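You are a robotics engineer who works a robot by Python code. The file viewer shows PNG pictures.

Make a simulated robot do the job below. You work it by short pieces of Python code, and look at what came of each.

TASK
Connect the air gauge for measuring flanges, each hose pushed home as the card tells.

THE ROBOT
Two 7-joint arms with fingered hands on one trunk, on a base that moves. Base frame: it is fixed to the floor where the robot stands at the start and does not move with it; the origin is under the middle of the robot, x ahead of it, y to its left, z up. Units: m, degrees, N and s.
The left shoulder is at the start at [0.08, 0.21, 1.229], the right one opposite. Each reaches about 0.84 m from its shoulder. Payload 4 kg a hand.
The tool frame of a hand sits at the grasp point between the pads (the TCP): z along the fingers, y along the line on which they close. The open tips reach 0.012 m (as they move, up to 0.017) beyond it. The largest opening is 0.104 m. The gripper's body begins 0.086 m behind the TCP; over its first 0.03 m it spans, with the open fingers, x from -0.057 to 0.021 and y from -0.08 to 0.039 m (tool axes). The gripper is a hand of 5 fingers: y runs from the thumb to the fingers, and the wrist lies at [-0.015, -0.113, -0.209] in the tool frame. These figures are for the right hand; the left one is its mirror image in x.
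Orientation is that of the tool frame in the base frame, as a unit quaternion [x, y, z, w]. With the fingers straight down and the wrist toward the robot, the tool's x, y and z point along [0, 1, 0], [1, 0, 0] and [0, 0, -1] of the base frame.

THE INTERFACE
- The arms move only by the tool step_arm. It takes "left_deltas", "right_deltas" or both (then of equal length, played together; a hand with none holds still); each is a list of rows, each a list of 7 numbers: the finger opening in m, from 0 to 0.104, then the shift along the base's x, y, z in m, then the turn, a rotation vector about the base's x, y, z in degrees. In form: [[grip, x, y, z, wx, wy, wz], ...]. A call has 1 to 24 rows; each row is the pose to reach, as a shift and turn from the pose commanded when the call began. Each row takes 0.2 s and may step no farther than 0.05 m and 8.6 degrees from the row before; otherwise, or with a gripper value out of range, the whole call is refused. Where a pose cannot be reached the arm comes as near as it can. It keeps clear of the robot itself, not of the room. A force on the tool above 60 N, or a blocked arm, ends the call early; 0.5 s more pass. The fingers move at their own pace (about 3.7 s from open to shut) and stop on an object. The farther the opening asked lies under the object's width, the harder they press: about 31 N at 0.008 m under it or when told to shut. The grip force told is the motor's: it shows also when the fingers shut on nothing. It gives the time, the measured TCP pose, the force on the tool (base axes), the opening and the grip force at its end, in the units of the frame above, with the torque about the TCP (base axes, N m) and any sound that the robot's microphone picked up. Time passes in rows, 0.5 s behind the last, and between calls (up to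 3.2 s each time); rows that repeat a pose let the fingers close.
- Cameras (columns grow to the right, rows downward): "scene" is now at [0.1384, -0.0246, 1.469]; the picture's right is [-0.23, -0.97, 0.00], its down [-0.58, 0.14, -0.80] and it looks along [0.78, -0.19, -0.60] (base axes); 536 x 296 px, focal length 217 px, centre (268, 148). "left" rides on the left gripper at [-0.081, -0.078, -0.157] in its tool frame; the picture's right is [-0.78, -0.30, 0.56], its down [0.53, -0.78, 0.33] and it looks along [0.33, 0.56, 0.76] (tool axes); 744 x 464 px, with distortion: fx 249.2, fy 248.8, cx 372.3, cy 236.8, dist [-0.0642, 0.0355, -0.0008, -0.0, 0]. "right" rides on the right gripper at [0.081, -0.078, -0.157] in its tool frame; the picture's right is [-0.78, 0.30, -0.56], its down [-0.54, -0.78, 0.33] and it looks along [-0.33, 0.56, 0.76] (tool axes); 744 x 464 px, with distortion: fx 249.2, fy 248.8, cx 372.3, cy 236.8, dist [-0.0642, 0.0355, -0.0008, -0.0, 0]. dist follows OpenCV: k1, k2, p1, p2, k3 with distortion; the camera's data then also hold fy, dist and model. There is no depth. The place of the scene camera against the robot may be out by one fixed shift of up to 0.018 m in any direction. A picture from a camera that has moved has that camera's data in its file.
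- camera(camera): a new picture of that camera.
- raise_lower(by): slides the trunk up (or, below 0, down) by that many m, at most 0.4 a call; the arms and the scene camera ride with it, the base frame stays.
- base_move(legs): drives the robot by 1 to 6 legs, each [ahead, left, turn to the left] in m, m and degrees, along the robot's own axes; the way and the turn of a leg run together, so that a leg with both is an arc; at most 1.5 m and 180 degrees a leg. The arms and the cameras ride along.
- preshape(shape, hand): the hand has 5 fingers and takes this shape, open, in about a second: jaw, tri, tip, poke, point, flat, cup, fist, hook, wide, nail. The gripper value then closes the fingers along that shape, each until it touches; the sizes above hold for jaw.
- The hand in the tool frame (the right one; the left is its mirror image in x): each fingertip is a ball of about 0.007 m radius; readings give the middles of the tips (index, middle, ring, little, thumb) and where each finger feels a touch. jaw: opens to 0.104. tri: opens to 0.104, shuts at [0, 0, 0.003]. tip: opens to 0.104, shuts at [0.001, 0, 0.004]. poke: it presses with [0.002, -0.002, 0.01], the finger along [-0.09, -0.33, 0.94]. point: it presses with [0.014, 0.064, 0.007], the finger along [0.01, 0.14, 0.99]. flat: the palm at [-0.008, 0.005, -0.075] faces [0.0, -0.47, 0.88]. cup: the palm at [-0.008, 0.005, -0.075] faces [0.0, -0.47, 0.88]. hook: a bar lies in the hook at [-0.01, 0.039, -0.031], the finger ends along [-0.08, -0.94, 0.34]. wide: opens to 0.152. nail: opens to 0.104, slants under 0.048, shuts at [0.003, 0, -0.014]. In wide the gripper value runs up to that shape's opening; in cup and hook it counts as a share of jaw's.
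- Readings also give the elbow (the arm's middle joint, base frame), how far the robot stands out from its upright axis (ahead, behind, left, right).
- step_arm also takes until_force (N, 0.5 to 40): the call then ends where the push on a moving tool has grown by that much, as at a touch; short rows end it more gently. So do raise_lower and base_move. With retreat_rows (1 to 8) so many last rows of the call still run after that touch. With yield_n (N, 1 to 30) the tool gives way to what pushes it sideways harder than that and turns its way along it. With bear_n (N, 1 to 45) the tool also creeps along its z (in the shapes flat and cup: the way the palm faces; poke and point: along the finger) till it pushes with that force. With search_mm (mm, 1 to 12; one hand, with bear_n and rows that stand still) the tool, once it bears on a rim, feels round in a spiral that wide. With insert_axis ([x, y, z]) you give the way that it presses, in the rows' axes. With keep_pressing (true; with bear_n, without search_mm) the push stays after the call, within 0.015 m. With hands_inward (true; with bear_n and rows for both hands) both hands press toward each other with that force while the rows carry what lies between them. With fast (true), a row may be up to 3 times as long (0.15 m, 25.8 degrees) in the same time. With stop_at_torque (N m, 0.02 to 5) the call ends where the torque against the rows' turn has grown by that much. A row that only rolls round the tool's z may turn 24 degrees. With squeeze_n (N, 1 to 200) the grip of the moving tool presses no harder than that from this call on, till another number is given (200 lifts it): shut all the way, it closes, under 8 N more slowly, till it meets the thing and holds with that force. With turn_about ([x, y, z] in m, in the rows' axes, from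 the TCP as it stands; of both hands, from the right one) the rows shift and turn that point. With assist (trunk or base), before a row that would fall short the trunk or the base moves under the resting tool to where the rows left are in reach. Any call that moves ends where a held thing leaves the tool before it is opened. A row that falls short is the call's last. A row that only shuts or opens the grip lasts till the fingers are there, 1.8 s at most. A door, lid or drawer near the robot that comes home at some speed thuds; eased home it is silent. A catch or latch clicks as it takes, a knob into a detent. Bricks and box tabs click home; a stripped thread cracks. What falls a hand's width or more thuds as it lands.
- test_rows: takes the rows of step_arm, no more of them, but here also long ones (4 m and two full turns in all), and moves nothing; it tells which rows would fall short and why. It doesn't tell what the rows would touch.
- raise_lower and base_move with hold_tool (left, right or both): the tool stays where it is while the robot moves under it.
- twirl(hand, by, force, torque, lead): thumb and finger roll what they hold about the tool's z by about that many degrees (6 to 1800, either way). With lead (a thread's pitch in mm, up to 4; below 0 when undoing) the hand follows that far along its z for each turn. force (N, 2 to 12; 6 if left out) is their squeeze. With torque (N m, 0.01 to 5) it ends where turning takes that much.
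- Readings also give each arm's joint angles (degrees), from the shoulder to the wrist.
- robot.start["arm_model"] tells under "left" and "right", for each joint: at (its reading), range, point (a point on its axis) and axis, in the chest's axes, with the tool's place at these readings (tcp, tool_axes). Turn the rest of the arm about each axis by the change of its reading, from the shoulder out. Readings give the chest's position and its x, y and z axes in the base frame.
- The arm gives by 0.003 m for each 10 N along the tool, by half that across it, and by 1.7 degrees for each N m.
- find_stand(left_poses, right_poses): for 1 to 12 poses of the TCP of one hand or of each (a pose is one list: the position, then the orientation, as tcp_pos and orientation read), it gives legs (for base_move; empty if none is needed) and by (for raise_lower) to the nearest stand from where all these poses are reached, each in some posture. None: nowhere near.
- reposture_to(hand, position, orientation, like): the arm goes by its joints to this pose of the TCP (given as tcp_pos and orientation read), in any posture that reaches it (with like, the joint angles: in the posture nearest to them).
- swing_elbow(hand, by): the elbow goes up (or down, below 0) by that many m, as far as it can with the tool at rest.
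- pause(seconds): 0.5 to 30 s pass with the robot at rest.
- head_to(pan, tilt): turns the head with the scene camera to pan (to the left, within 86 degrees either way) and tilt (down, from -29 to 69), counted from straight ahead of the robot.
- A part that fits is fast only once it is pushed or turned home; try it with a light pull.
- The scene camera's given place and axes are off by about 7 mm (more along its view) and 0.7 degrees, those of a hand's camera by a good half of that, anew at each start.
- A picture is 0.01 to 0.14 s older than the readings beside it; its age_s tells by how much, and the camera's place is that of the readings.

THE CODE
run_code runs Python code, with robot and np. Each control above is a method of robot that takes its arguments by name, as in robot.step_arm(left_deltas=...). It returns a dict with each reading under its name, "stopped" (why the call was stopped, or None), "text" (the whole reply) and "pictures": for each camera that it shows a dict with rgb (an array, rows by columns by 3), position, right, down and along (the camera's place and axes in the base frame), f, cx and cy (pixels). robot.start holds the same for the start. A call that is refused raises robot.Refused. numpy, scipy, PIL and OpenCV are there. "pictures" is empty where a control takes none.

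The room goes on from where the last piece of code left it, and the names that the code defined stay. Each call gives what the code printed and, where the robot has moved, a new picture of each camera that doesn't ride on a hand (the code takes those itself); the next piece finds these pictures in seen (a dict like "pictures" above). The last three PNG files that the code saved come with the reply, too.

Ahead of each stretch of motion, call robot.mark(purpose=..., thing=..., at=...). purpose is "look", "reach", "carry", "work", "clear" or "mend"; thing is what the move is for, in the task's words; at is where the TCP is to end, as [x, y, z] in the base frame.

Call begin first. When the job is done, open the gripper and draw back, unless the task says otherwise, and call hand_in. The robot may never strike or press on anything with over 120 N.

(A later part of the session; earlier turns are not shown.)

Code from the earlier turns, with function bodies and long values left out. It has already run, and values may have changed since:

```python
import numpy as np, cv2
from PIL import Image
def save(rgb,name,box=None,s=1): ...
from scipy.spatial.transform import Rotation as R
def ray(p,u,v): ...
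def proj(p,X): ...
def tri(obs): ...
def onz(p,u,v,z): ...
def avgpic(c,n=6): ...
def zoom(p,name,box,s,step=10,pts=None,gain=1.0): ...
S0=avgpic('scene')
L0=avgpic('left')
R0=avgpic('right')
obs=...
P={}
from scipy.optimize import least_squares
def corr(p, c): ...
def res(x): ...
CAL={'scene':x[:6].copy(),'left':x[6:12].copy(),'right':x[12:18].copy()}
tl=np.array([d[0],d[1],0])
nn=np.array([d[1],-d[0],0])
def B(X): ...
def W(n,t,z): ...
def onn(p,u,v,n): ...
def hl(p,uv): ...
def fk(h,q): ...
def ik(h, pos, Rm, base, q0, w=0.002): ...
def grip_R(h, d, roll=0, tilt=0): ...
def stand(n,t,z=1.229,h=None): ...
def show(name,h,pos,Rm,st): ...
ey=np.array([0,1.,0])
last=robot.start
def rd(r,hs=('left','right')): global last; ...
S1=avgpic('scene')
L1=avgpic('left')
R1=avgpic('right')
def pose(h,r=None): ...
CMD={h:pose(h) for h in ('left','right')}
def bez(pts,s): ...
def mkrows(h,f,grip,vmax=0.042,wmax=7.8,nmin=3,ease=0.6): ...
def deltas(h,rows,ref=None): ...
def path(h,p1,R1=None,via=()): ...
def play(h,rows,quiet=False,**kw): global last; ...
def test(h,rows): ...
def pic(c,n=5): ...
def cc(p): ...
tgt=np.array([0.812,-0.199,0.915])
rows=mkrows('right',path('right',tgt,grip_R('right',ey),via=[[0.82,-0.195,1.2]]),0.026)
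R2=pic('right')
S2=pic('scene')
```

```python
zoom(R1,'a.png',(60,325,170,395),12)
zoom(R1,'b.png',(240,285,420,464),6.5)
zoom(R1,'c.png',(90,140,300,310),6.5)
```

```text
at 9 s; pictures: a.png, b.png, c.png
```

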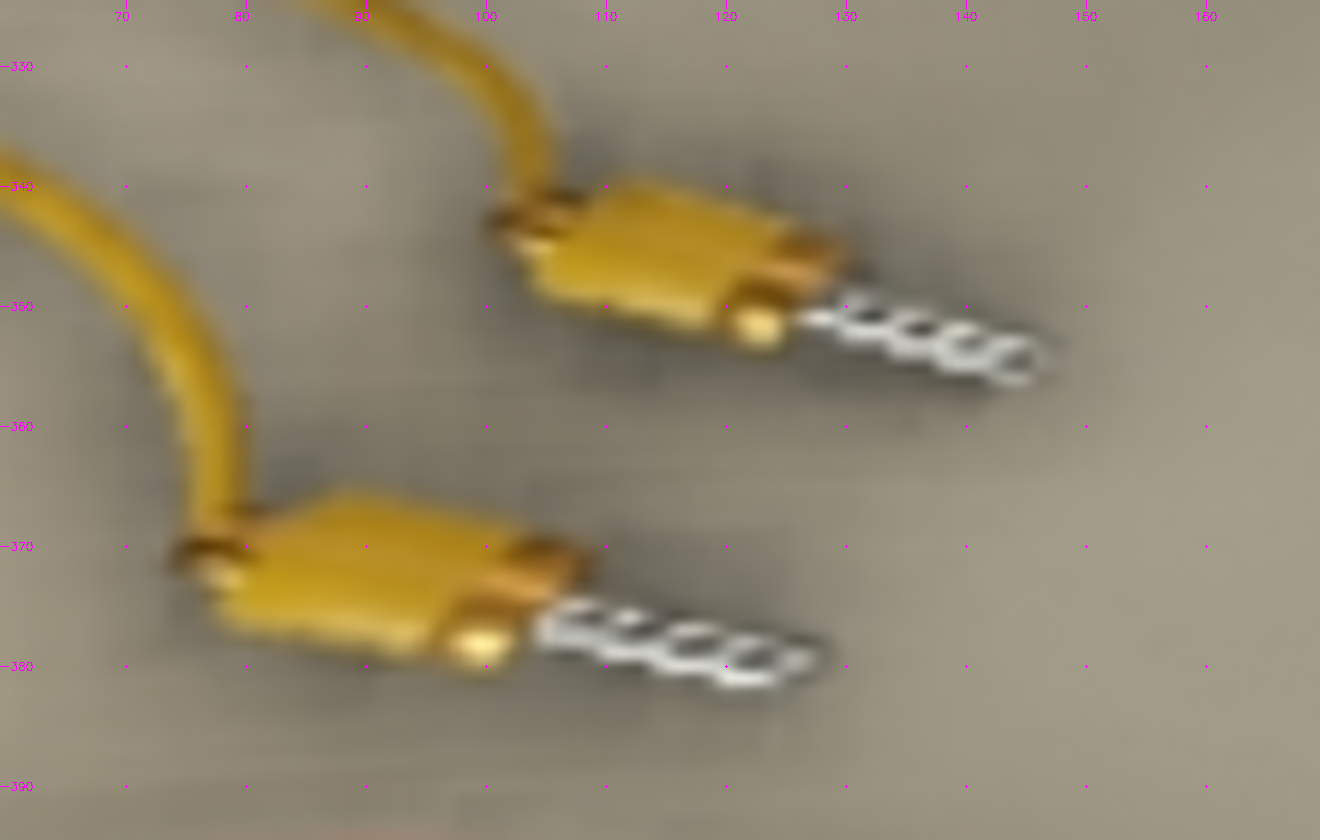

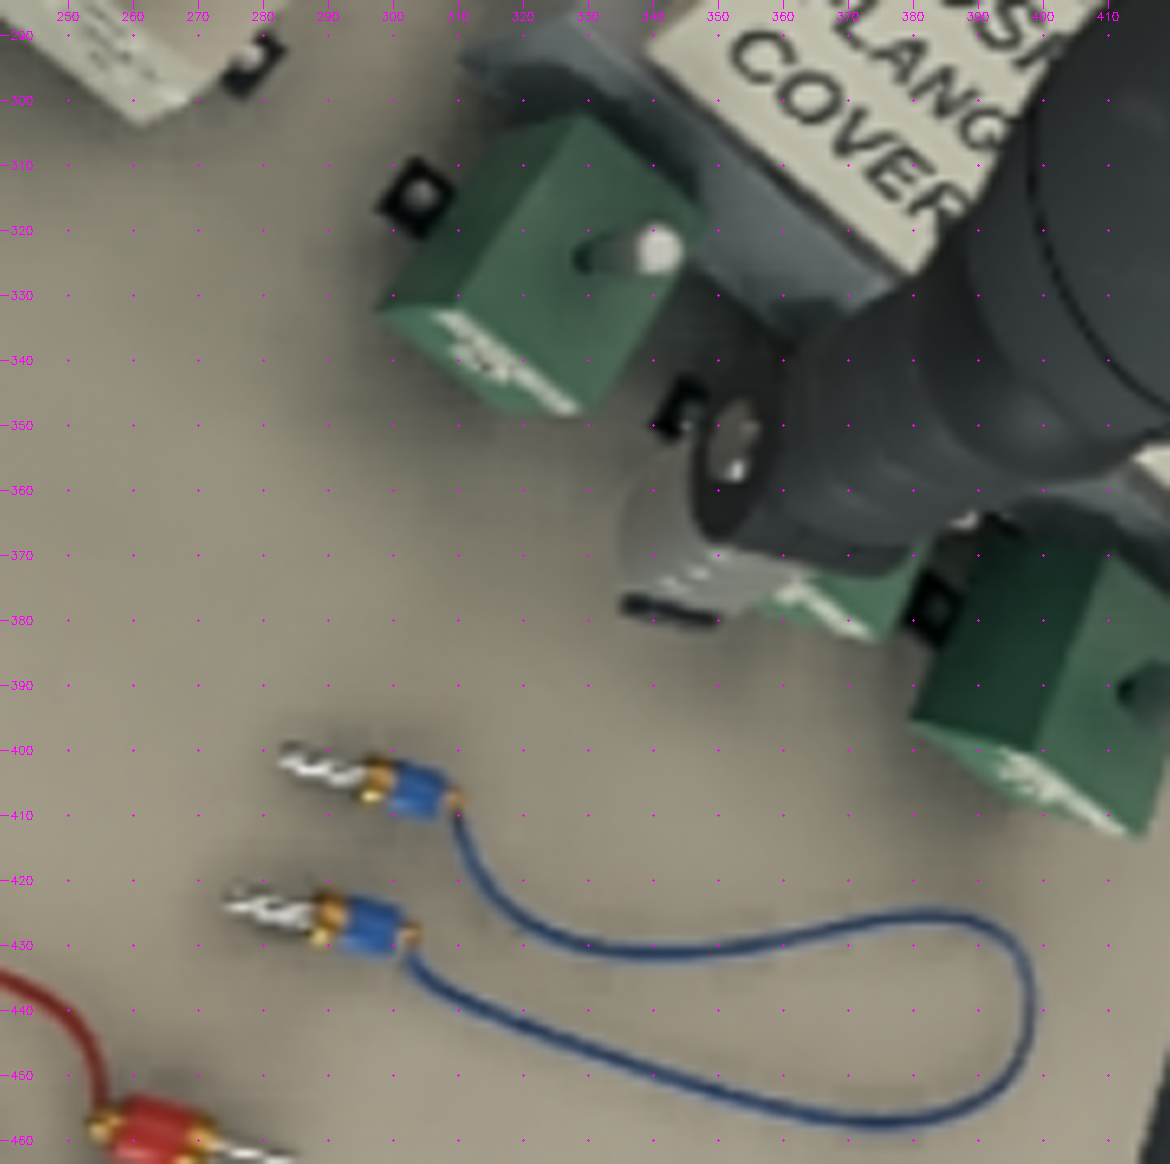

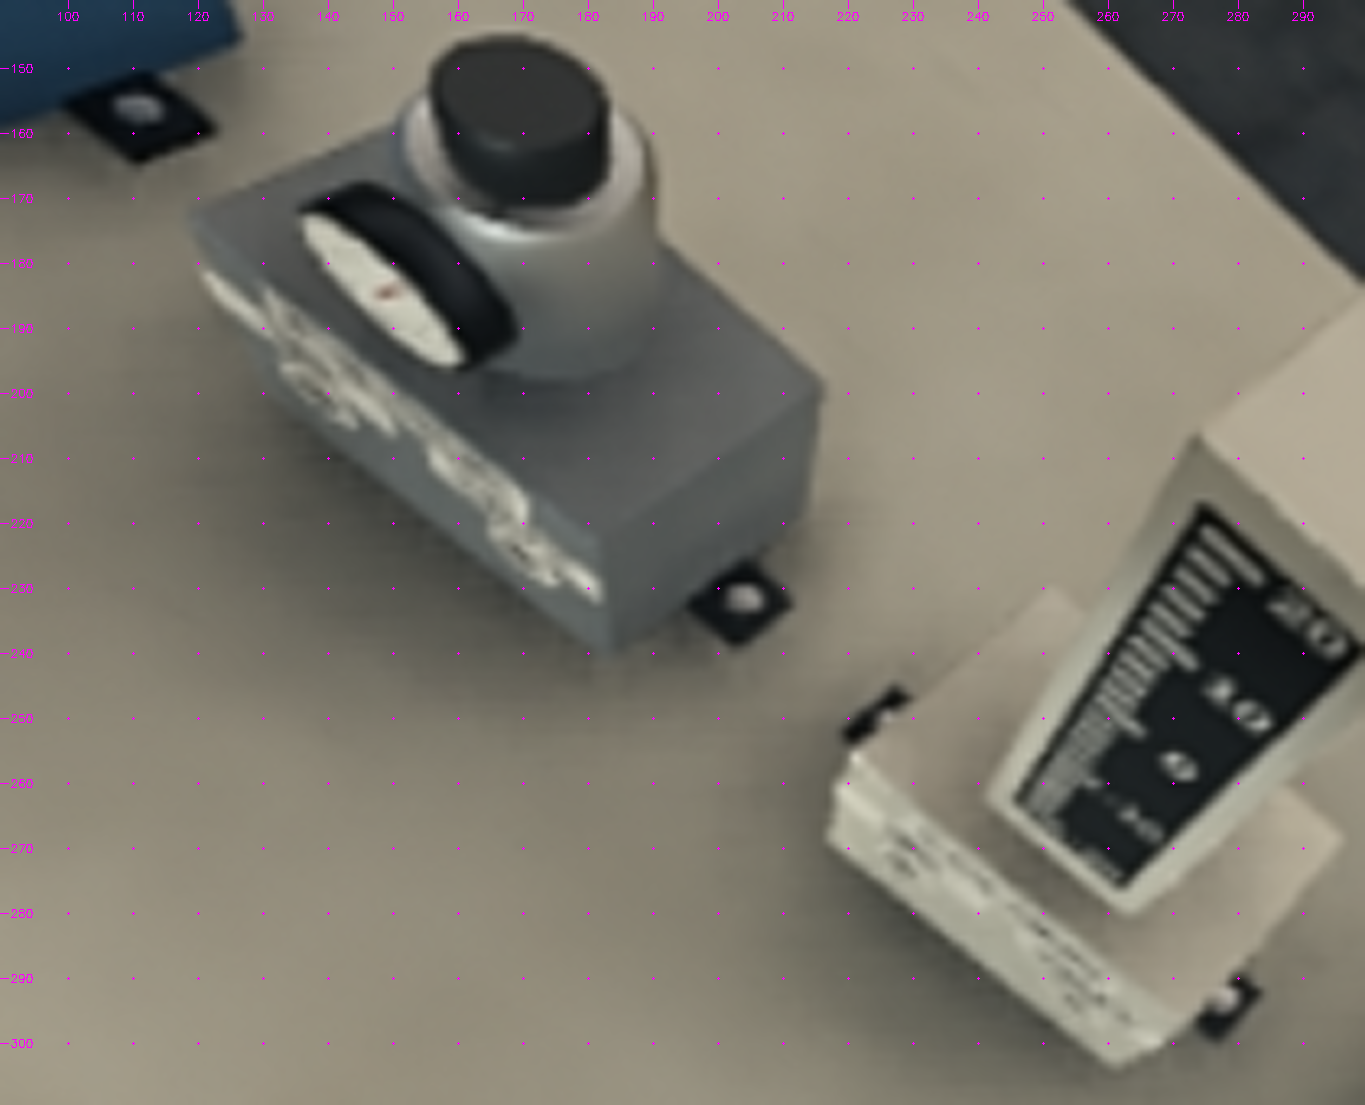

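```python
def add(p,d):
    for k,uv in d.items(): obs.setdefault(k,[]).append((p,*uv))
for p in (S0,L0,R0):p['st']=0
for p in (S1,L1,R1,R2,S2):p['st']=1
add(S1,dict(shop=(185.6,220.3),fin=(235.5,219.1),fout=(257.4,218.7),cin=(302.6,217.8),cout=(324.2,217.3),p1=(376.5,216.2),p2=(420.4,215.3),p3=(464.1,214.4),
  colcorner=(330.3,225.5),y1tip=(314,286),y1back=(290.5,293.5),b1tip=(402,262.2),b1back=(421,255.3),b2tip=(412.6,276.5),b2back=(432.3,269.2),
  sR=(204.6,216),fR=(269.9,214.7),cL=(288.2,214.2),p1L=(355.7,212.9),p2L=(396.5,212.2),p3L=(437,211.5),p1bl=(363.2,224),p3bl=(447.5,222)))
add(L1,dict(shop=(553.7,163.1),fin=(654.7,119.5),fout=(722.7,90.3),fL=(607,131.3)))
add(L0,dict(sR=(387.6,131.9),fR=(444,97.4),cL=(462.4,85.7)))
add(R0,dict(fR=(201.7,47),cR=(260,106.4),p1R=(302.2,149),p3L=(347,193.7),p1br=(291,152.7)))
add(S0,dict(sR=(137.8,149.8),fR=(183.6,149.2),cR=(227.2,149)))
add(R1,dict(fin=(138.8,200),fout=(170.2,224),cin=(228.5,272.7),cout=(255,293.6),colcorner=(261.5,304),sR=(110.7,156),fR=(204,231.4),cR=(277.8,293),p1L=(304.4,314.5),p1bl=(297.5,332.3),p3bl=(379.5,395),
  y1tip=(146.3,354.8),y1back=(102,342.5),y2tip=(126.7,380.3),y2back=(76,370),b1tip=(282.5,400.8),b1back=(310.3,407.8),b2tip=(274,423),b2back=(303.3,428.8),r1back=(254,457.5)))
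add(R2,dict(cout=(234.2,24.9),p1=(359.6,156.9),colcorner=(251.2,85.2),cR=(285.3,79.3),p1L=(335.2,131.8),p1R=(384.5,184),p1bl=(322.3,158),p1br=(360,196),
  b1tip=(293.6,269),b1back=(352,298.7),b2tip=(273.3,310.8),b2back=(339.6,338),r1tip=(298,409.5),r1back=(217.3,380)))
SOCK=['shop','fin','fout','cin','cout','p1','p2','p3']
tipobs=[(R2,0,371,260),(R2,1,385.7,269.8)]
def bundle(ref,verbose=True,sodo=0.004):
    global CAL,nn,tl,ODO,PC
    pics=[]
    for o in obs.values():
        for p,_,_ in o:
            if not any(p is q for q in pics):pics.append(p)
    ks=[k for k in obs if len(obs[k])>1]
    for k in ks:
        if k not in P:P[k]=tri([(cc(p),u,v) for p,u,v in obs[k]])[0]
    sts=sorted({p['st'] for p in pics});npc=len(pics);o1=18;o2=o1+6*npc;o3=o2+3*len(sts)
    lists=[[(i,u,v,0.2 if k in SOCK else (0.7 if k[-3:] in('tip','ack') else 0.45)) for i,k in enumerate(ks) for q,u,v in obs[k] if q is p] for p in pics]
    lists=[np.array(l).reshape(-1,4) for l in lists]
    si=[ks.index(k) for k in SOCK];ti=[ks.index(k) for k in ks if k in('colcorner','p1bl','p1br','p3bl')]
    def cam(x,j):
        p=pics[j];c=x[{'scene':0,'left':6,'right':12}[p['cam']]:][:6]+x[o1+6*j:o1+6*j+6];q=corr(p,c)
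        od=x[o2+3*sts.index(p['st']):][:3];Rz=R.from_euler('z',od[2]).as_matrix()
        c0=np.array([*p.get('state',robot.start)['robot x, y, heading'][:2],0])
        q['position']=Rz@(q['position']-c0)+c0+[od[0],od[1],0]
        for a in('right','down','along'):q[a]=Rz@q[a]
        return q
    def res(x,det=False):
        r=[x[:3]/0.012,x[3:6]/np.radians(.5)]
        for o in (6,12): r+=[x[o:o+3]/0.003,x[o+3:o+6]/np.radians(.3)]
        pe=x[o1:o2].reshape(-1,6);r+=[pe[:,:3].ravel()/0.0004,pe[:,3:].ravel()/np.radians(.07)]
        for i,s_ in enumerate(sts):
            od=x[o2+3*i:o2+3*i+3];r.append(od/np.array([sodo,sodo,sodo])*(100 if s_==ref else 1))
        X=x[o3:].reshape(-1,3)
        for j,l in enumerate(lists):
            if len(l)==0:continue
            e=proj(cam(x,j),X[l[:,0].astype(int)])-l[:,1:3];r.append((e/l[:,3:]).ravel())
            if det:print(pics[j]['cam'],pics[j]['st'],'rms',np.sqrt((e**2).mean()).round(2),[(ks[int(i)],ee.round(1)) for i,ee,sg in zip(l[:,0],e,l[:,3]) if np.abs(ee).max()>2.5*sg])
        for p,i,u,v in tipobs:
            h=p['cam'];tp,Rm=pose(h,p['state']);o={'left':6,'right':12}[h]
            e=proj(corr(p,x[o:o+6]),tp+Rm@np.array(p['state'][h+'_fingertips'][i]))[0]-[u,v];r.append(e/1.0)
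            if det:print('tip',i,e.round(1))
        Sx=X[si];r.append((Sx[:,2]-Sx[:,2].mean())/0.0002)
        a=np.polyfit(Sx[:,1],Sx[:,0],1);r.append((Sx[:,0]-np.polyval(a,Sx[:,1]))/0.0003)
        r.append((X[ti,2]-X[ti,2].mean())/0.0005)
        return np.concatenate(r)
    x0=np.concatenate([CAL['scene'],CAL['left'],CAL['right'],np.zeros(o3-18)]+[P[k] for k in ks])
    s=least_squares(res,x0,loss='soft_l1',f_scale=2,x_scale=0.001);x=s.x
    CAL={'scene':x[:6].copy(),'left':x[6:12].copy(),'right':x[12:18].copy()}
    sd=np.sqrt(np.diag(np.linalg.inv(s.jac.T@s.jac)))
    for i,k in enumerate(ks):P[k]=x[o3+3*i:o3+3*i+3].copy()
    Sk=np.array([P[k] for k in SOCK]);d=np.linalg.svd(Sk[:,:2]-Sk[:,:2].mean(0))[2][0];d*=np.sign(d[1])
    tl=np.array([d[0],d[1],0]);nn=np.array([d[1],-d[0],0])
    print('cost',s.cost,'normal',np.degrees(np.arctan2(nn[1],nn[0])));res(x,True)
    for j,(k,c) in enumerate(CAL.items()):print(k,(c[:3]*1000).round(1),np.degrees(c[3:]).round(2),'sd',(sd[6*j:6*j+3]*1000).round(1))
    print('odo',x[o2:o3].reshape(-1,3)*[1000,1000,57.3])
    for i,k in enumerate(ks):
        if verbose or k in SOCK:print(k,P[k],B(P[k]),(sd[o3+3*i:o3+3*i+3]*1000).round(1))
bundle(1)
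```

```text
cost 40.416162901994326 normal -12.436221906369385
scene 0 rms 0.25 []
left 0 rms 0.3 []
scene 1 rms 0.19 []
left 1 rms 0.06 []
right 1 rms 0.29 []
right 0 rms 0.29 []
right 1 rms 0.29 []
tip 0 [-0.9 -0.5]
tip 1 [0.3 0.4]
scene [ 12.5 -16.9   8.2] [ 0.32 -0.58  0.04] sd [2.1 3.2 2.9]
left [1.2 2.6 7. ] [-0.06 -0.01 -0.12] sd [2.4 2.4 3. ]
right [-3.5 -0.7 -5.6] [ 0.12 -0.01 -0.06] sd [0.8 0.8 3.2]
odo [[-0.8779  1.4624 -0.0501]
 [ 0.0001 -0.0001  0.    ]]
shop [1.0685 0.4376 0.8971] [0.9492 0.6574 0.8971] [2.4 1.6 2.7]
fin [1.0348 0.2854 0.8971] [0.9491 0.5015 0.8971] [2.1 1.5 2.7]
fout [1.0204 0.2191 0.8972] [0.9493 0.4337 0.8972] [2.  1.5 2.7]
cin [0.9895 0.0805 0.897 ] [0.9489 0.2917 0.897 ] [1.9 1.4 2.7]
cout [0.975  0.0143 0.897 ] [0.9491 0.2239 0.897 ] [1.8 1.4 2.7]
p1 [ 0.9394 -0.1478  0.897 ] [0.9492 0.058  0.897 ] [1.8 1.5 2.7]
p2 [ 0.9093 -0.284   0.8971] [ 0.9491 -0.0815  0.8971] [1.8 1.6 2.7]
p3 [ 0.8792 -0.4205  0.8971] [ 0.9492 -0.2213  0.8971] [1.9 1.8 2.7]
y1tip [0.8127 0.1134 0.8591] [0.7692 0.2858 0.8591] [2.  1.6 3.2]
y1back [0.8115 0.1772 0.8601] [0.7543 0.3478 0.8601] [2.  1.6 3.2]
y2tip [0.774  0.1131 0.8586] [0.7315 0.2771 0.8586] [1.9 1.6 3.2]
y2back [0.773  0.1764 0.8603] [0.7169 0.3387 0.8603] [2.  1.6 3.2]
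r1tip [ 0.7156 -0.2042  0.8603] [ 0.7427 -0.0453  0.8603] [1.7 1.8 3.1]
r1back [ 0.7165 -0.1415  0.8599] [0.7301 0.0161 0.8599] [1.7 1.6 3.1]
r2tip [ 0.6752 -0.2033  0.8613] [ 0.7031 -0.0531  0.8613] [2.  2.1 3.3]
r2back [ 0.6774 -0.1424  0.8584] [0.6921 0.0069 0.8584] [2.1 2.  3.3]
b1tip [ 0.812  -0.1504  0.8579] [0.8253 0.028  0.8579] [1.8 1.6 3.1]
b1back [ 0.8145 -0.2146  0.8587] [ 0.8416 -0.0342  0.8587] [1.9 1.9 3.2]
b2tip [ 0.7728 -0.1518  0.8587] [0.7873 0.0182 0.8587] [1.7 1.6 3.1]
b2back [ 0.7761 -0.2159  0.8587] [ 0.8044 -0.0437  0.8587] [1.8 1.9 3.2]
colcorner [ 0.9702 -0.013   0.8545] [0.9502 0.1962 0.8545] [1.9 1.5 2.8]
sR [1.0969 0.3852 0.8628] [0.9882 0.6124 0.8628] [2.7 1.9 3.3]
fR [1.0514 0.1718 0.8607] [0.9897 0.3942 0.8607] [2.3 1.6 3.1]
cL [1.0405 0.1093 0.8579] [0.9926 0.3308 0.8579] [5.5 2.5 6.2]
p1L [ 0.9887 -0.113   0.8618] [0.9898 0.1025 0.8618] [2.1 1.6 3. ]
p3L [ 0.928  -0.3866  0.8609] [ 0.9894 -0.1777  0.8609] [2.5 2.4 3.7]
p1bl [ 0.9471 -0.118   0.8543] [0.9503 0.0887 0.8543] [1.9 1.5 2.9]
p3bl [ 0.8883 -0.3912  0.8544] [ 0.9517 -0.1908  0.8544] [2.1 2.2 2.9]
cR [ 1.0063 -0.0328  0.8615] [0.9898 0.1846 0.8615] [2.2 1.6 3. ]
p1R [ 0.9663 -0.1984  0.8643] [0.9864 0.0143 0.8643] [3.6 1.8 4. ]
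p1br [ 0.934  -0.1789  0.8543] [0.9506 0.0265 0.8543] [2.  1.6 2.9]
at 9 s; pictures: none, as the robot has not moved
```

```python
PL=dict(rp=0.0025,lp=0.0285,rb=0.007,lb=0.027,lbr=0.007,rt=0.0036,lt=0.008)
def cyl_outline(p,a,b,rad):
    d=(b-a)/np.linalg.norm(b-a);e1=np.cross(d,[0.1,0.2,1.]);e1/=np.linalg.norm(e1);e2=np.cross(d,e1)
    th=np.linspace(0,2*np.pi,48);c=rad*(np.outer(np.cos(th),e1)+np.outer(np.sin(th),e2))
    uv=proj(p,np.vstack([a+c,b+c])).astype(np.float32);return cv2.convexHull(uv)[:,0]
def plug_lines(p,F,d):
    # F: centre of the body's front face, d: toward the tip
    return [cyl_outline(p,F,F+d*PL['lp'],PL['rp']),cyl_outline(p,F,F-d*PL['lb'],PL['rb']),cyl_outline(p,F,F-d*1e-5,PL['rb']),cyl_outline(p,F-d*PL['lb'],F-d*(PL['lb']+PL['lt']),PL['rt'])]
def sock_lines(p,X): return [cyl_outline(p,X,X+nn*1e-5,r) for r in (0.003,0.0125)]
def overlay(p,name,box,s,lines,pts=None,gain=1.0):
    box=[int(v) for v in box];H,Wd=p['rgb'].shape[:2];box=[max(box[0],0),max(box[1],0),min(box[2],Wd),min(box[3],H)]
    zoom(p,name,box,s,pts=pts,gain=gain);a=np.array(Image.open(name))
    for l in lines:
        cv2.polylines(a,[np.round((l-box[:2]+.5)*s).astype(np.int32)],True,(0,255,0),1,cv2.LINE_AA)
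    Image.fromarray(a).save(name)
def unit(v):return np.array(v,float)/np.linalg.norm(v)
q=cc(R2);ls=[]
for k,(a,b) in dict(b1=[(293.6,269),(352,298.7)],b2=[(273.3,310.8),(339.6,338)],r1=[(298,409.5),(217.3,380)]).items():
    A=onz(q,*a,0.860);Bk=onz(q,*b,0.860);d=unit(A-Bk);print(k,A,Bk,np.linalg.norm(A-Bk),d);ls+=plug_lines(q,A-d*PL['lp'],d)
overlay(R2,'a.png',(260,240,410,360),9,ls)
overlay(R2,'b.png',(200,360,320,430),11,ls)
overlay(R2,'c.png',(210,0,420,205),5.5,sock_lines(q,P['cout'])+sock_lines(q,P['p1']))
```

```text
b1 [ 0.8116 -0.1505  0.86  ] [ 0.8141 -0.2139  0.86  ] 0.0635030438743012 [-0.0388  0.9992  0.    ]
b2 [ 0.7726 -0.1522  0.86  ] [ 0.776 -0.216  0.86 ] 0.06388620846706598 [-0.054   0.9985  0.    ]
r1 [ 0.7159 -0.204   0.86  ] [ 0.7169 -0.1412  0.86  ] 0.06289079841717009 [-0.0162 -0.9999  0.    ]
at 9 s; pictures: a.png, b.png, c.png
```

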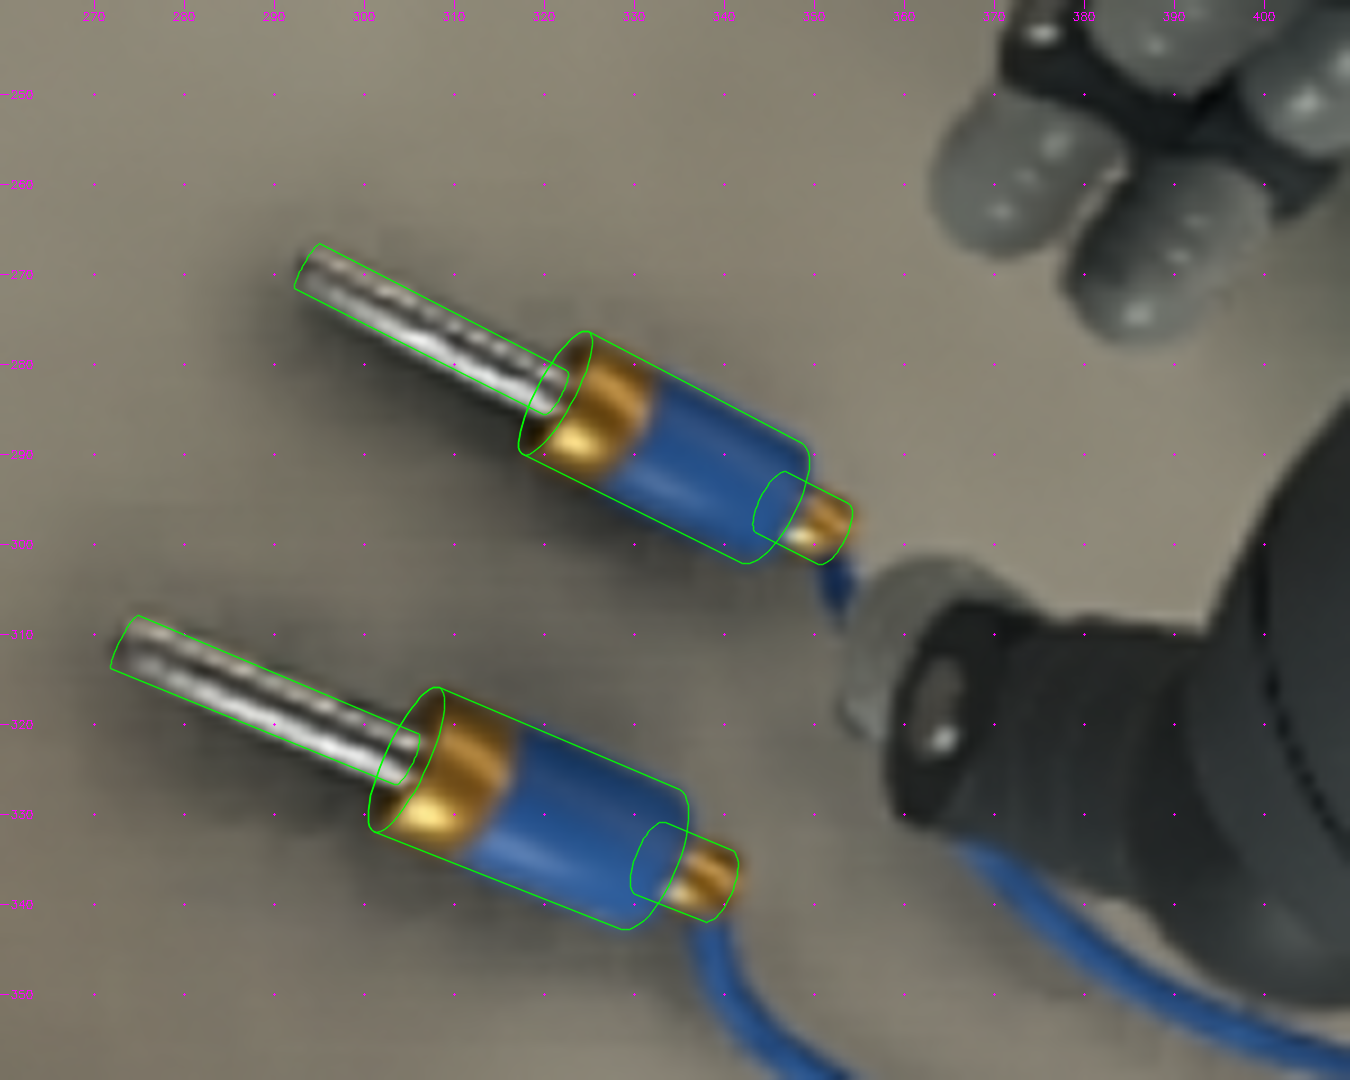

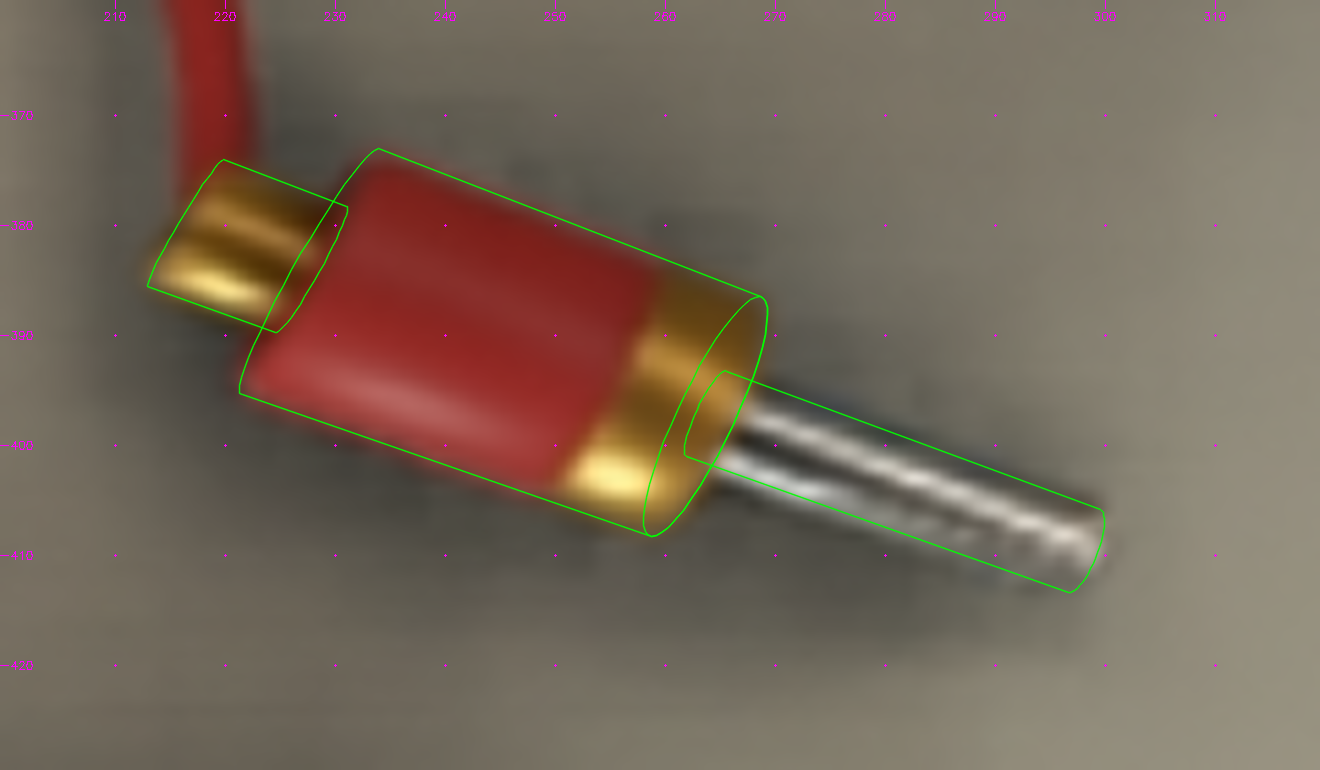

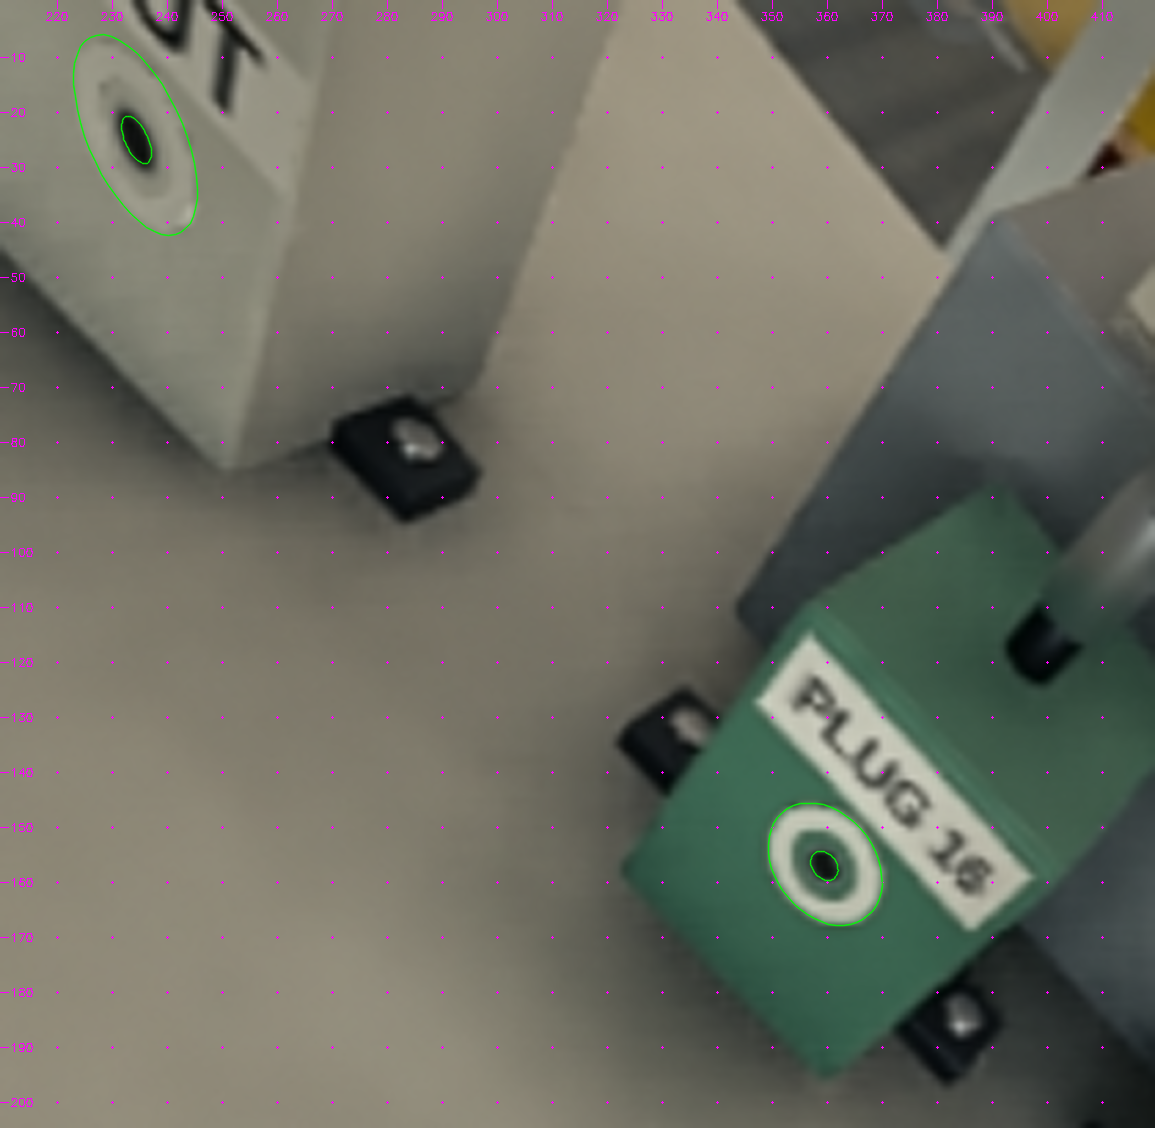

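```python
def sync(h): CMD[h]=pose(h)
A=onz(q,293.6,269,0.860);Bk=onz(q,352,298.7,0.860);d=unit(A-Bk)
GX=0.0195
G=A-d*(PL['lp']+GX);Rg=grip_R('right',d,-1.5)
sync('right')
r=play('right',mkrows('right',path('right',np.array([G[0],G[1],0.882]),Rg),0.022,nmin=4))
R3=pic('right');R3['st']=1
q3=cc(R3);tp,Rm=pose('right')
overlay(R3,'a.png',(280,230,420,380),8,plug_lines(q3,A-d*PL['lp'],d),pts=proj(q3,[tp+Rm@np.array(t) for t in last['right_fingertips']]))
save(R3['rgb'],'b.png',None,1.8)
```

```text
stopped: None
time: 10.1
right_tcp_pos: [0.8125, -0.1961, 0.8808]
right_orientation: [0.692, 0.722, 0.009, 0.01]
right_force: [-0.8, -0.1, -0.5]
right_torque: [-0.01, -0.04, 0.01]
right_opening: 0.0224
right_gripper_force: 0.1
right_shape: tri
right_fingertips: [[0.009, 0.0174, 0.0035], [-0.0089, 0.018, 0.0025], [-0.0254, -0.0071, -0.0546], [-0.0359, -0.0086, -0.0627], [0.0001, -0.0192, 0.0024]]
right_joint angles: [90.9, 27.2, -36.9, 91.2, 47.5, -87.5, -48.0]
right_elbow: [0.5191, -0.0089, 0.954]
right joints allow a turn about the tool's z of: [130.0, -150.0]
trunk travel left (down, up): [-0.604, 0.236]
robot x, y, heading: [0.4587, 0.3208, -0.5]
stands out: [0.469, 0.27, 0.561, 0.587]
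chest position: [0.4572, 0.323, 1.2284]
chest axes: [[0.9999, -0.0121, -0.0014], [0.0121, 0.9999, -0.0001], [0.0014, 0.0001, 1.0]]
head pan, tilt: [-13.4, 36.6]
bench tcp [ 0.8357 -0.0165  0.8808] err to cmd [-0.9933  2.3543 -1.2   ] [-0.112  -0.0419  0.2086] F bench [-0.7597 -0.2699 -0.5   ]
at 10 s; pictures: scene, a.png, b.png
```

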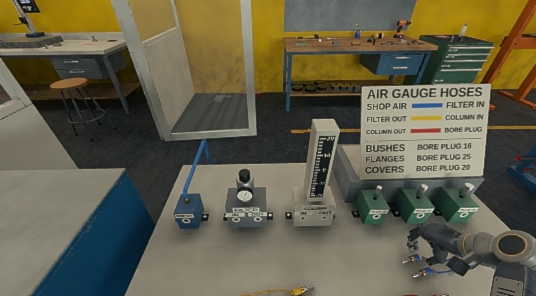

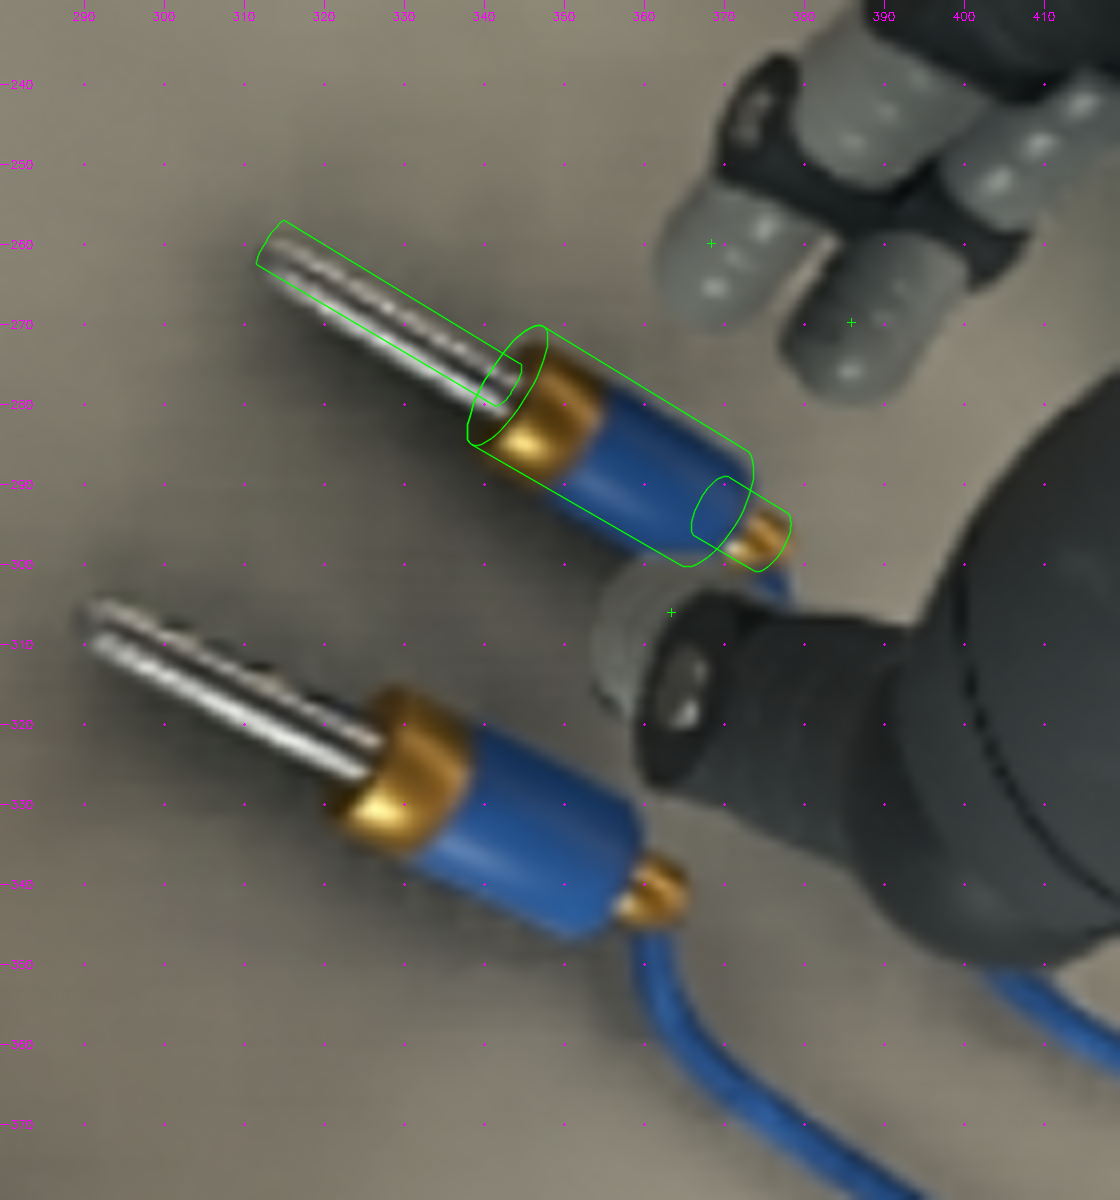

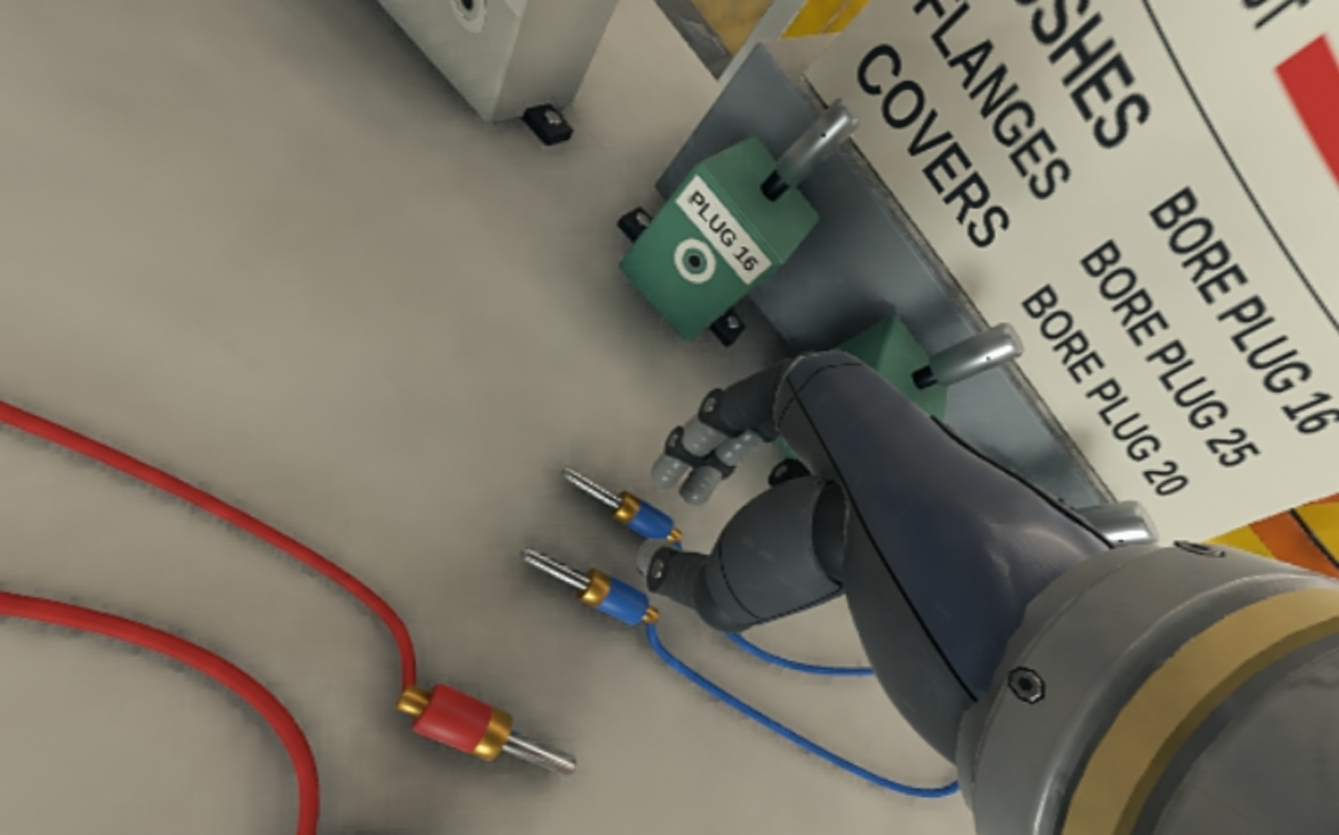

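```python
def camT(p):
    M=np.stack([p['right'],p['down'],p['along']],1).astype(float);U,_,Vt=np.linalg.svd(M);return np.array(p['position']),U@Vt
for p,h,s_ in ((R0,'right',robot.start),(R1,'right',R1['state']),(R2,'right',R2['state']),(R3,'right',R3['state']),(L0,'left',robot.start),(L1,'left',L1['state'])):
    tp,Rm=pose(h,s_);c,M=camT(p);print(h,Rm.T@(c-tp),R.from_matrix(Rm.T@M).as_rotvec(degrees=True))
print(robot.camera(camera='right').keys())
print(robot.test_rows(right_deltas=[[0.022,0,0,0,0,0,0]])['text'])
```

```text
right [ 0.0808 -0.0775 -0.1564] [-38.7288  38.5099 143.5484]
right [ 0.0805 -0.0763 -0.1557] [-38.6625  38.3598 143.6032]
right [ 0.0801 -0.0753 -0.1566] [-38.5681  38.4659 143.6789]
right [ 0.0788 -0.0768 -0.1564] [-38.4404  38.5806 143.5368]
left [-0.0821 -0.0772 -0.1567] [ -38.7593  -38.5834 -143.4992]
left [-0.0813 -0.0775 -0.1575] [ -38.6651  -38.5212 -143.5215]
dict_keys(['stopped', 'text', 'taken', 'pictures'])
every row is in reach
right fingertips at the last pose, as now bent (base frame): [[0.831, -0.187, 0.877], [0.832, -0.205, 0.878], [0.806, -0.222, 0.936], [0.805, -0.233, 0.943], [0.794, -0.198, 0.877]]
at 10 s; pictures: scene
```

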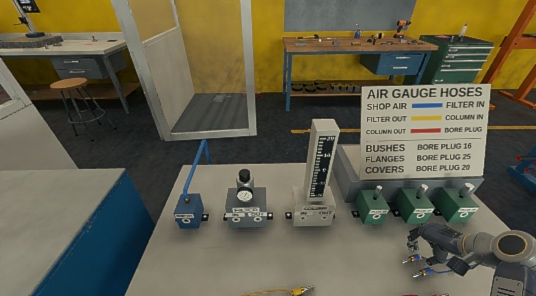

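```python
MNT={'right':(np.array([0.0808,-0.0776,-0.1567]),R.from_rotvec([-38.66,38.52,143.55],degrees=True).as_matrix()),
     'left':(np.array([-0.0808,-0.0776,-0.1567]),R.from_rotvec([-38.66,-38.52,-143.55],degrees=True).as_matrix())}
def at_pose(p,tp,Rm,cal=True):
    h=p['cam'];q=dict(p);q['position']=tp+Rm@MNT[h][0];M=Rm@MNT[h][1];q['right'],q['down'],q['along']=M.T
    return corr(q,CAL[h]) if cal else q
def tcp_from(p):
    h=p['cam'];c,M=camT(p);Rm=M@MNT[h][1].T;return c-Rm@MNT[h][0],Rm
def fuse(h,p,w=0.5):
    a,Ra=tcp_from(p);b,Rb=pose(h,p['state']);c,Rc=CMD[h]
    CMD[h]=((1-w)*c+w*(a+b)/2,R.from_matrix([Ra,Rb,Rc]).mean([w/2,w/2,1-w]).as_matrix())
    p['tcp']=CMD[h];return at_pose(p,*CMD[h])
q3=fuse('right',R3,0.7)
A=onz(q3,313.3,261.3,0.8605);Bk=onz(q3,376.6,298,0.8605);d=unit(A-Bk);print(A,Bk,d,np.linalg.norm(A-Bk),CMD['right'][0])
G=A-d*(PL['lp']+GX);Rg=grip_R('right',d,-1.5);G=G+Rg[:,1]*0.001
r=play('right',mkrows('right',path('right',np.array([G[0],G[1],0.859]),Rg,via=[[G[0],G[1],0.874]]),0.022,nmin=8,ease=0),until_force=2.5)
R4=pic('right');R4['st']=1
q4=fuse('right',R4,1.0)
overlay(R4,'a.png',(280,230,420,380),8,plug_lines(q4,A-d*PL['lp'],d))
print(CMD['right'][0],G)
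```

```text
[ 0.8103 -0.1509  0.8605] [ 0.8135 -0.215   0.8605] [-0.0499  0.9988  0.    ] 0.06422677657645069 [ 0.8132 -0.1973  0.881 ]
stopped: stopped in row 8 (right hand): the force on the tool changed by as much as was asked; the commanded pose now lies on the row's line, as far along as the tool got
time: 12.3
right_tcp_pos: [0.8148, -0.1984, 0.8629]
right_orientation: [0.689, 0.725, 0.009, 0.01]
right_force: [-0.2, 0.4, 2.1]
right_torque: [-0.01, 0.04, -0.01]
right_opening: 0.0217
right_gripper_force: 0.0
right_shape: tri
right_fingertips: [[0.009, 0.0174, 0.0035], [-0.0089, 0.018, 0.0025], [-0.0254, -0.0071, -0.0546], [-0.0359, -0.0086, -0.0627], [0.0001, -0.0192, 0.0024]]
right_touch: [-, -, -, -, [0.0039, -0.0214, 0.0118]]
right_joint angles: [90.8, 26.0, -37.0, 88.7, 47.0, -85.4, -50.8]
right_elbow: [0.5183, -0.0032, 0.9506]
right joints allow a turn about the tool's z of: [240.0, -150.0]
trunk travel left (down, up): [-0.604, 0.236]
robot x, y, heading: [0.4587, 0.3208, -0.5]
stands out: [0.469, 0.27, 0.561, 0.59]
chest position: [0.4572, 0.3234, 1.2284]
chest axes: [[0.9999, -0.0121, -0.0013], [0.0121, 0.9999, -0.0005], [0.0014, 0.0004, 1.0]]
head pan, tilt: [-13.4, 36.6]
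stopped in row 8 (right hand): the force on the tool changed by as much as was asked; the commanded pose now lies on the row's line, as far along as the tool got
bench tcp [ 0.8384 -0.0183  0.8629] err to cmd [0. 0. 0.] [0. 0. 0.] F bench [-0.2814  0.3475  2.1   ]
[ 0.8146 -0.1988  0.8624] [ 0.8137 -0.1988  0.8605]
at 12 s; pictures: scene, a.png
```

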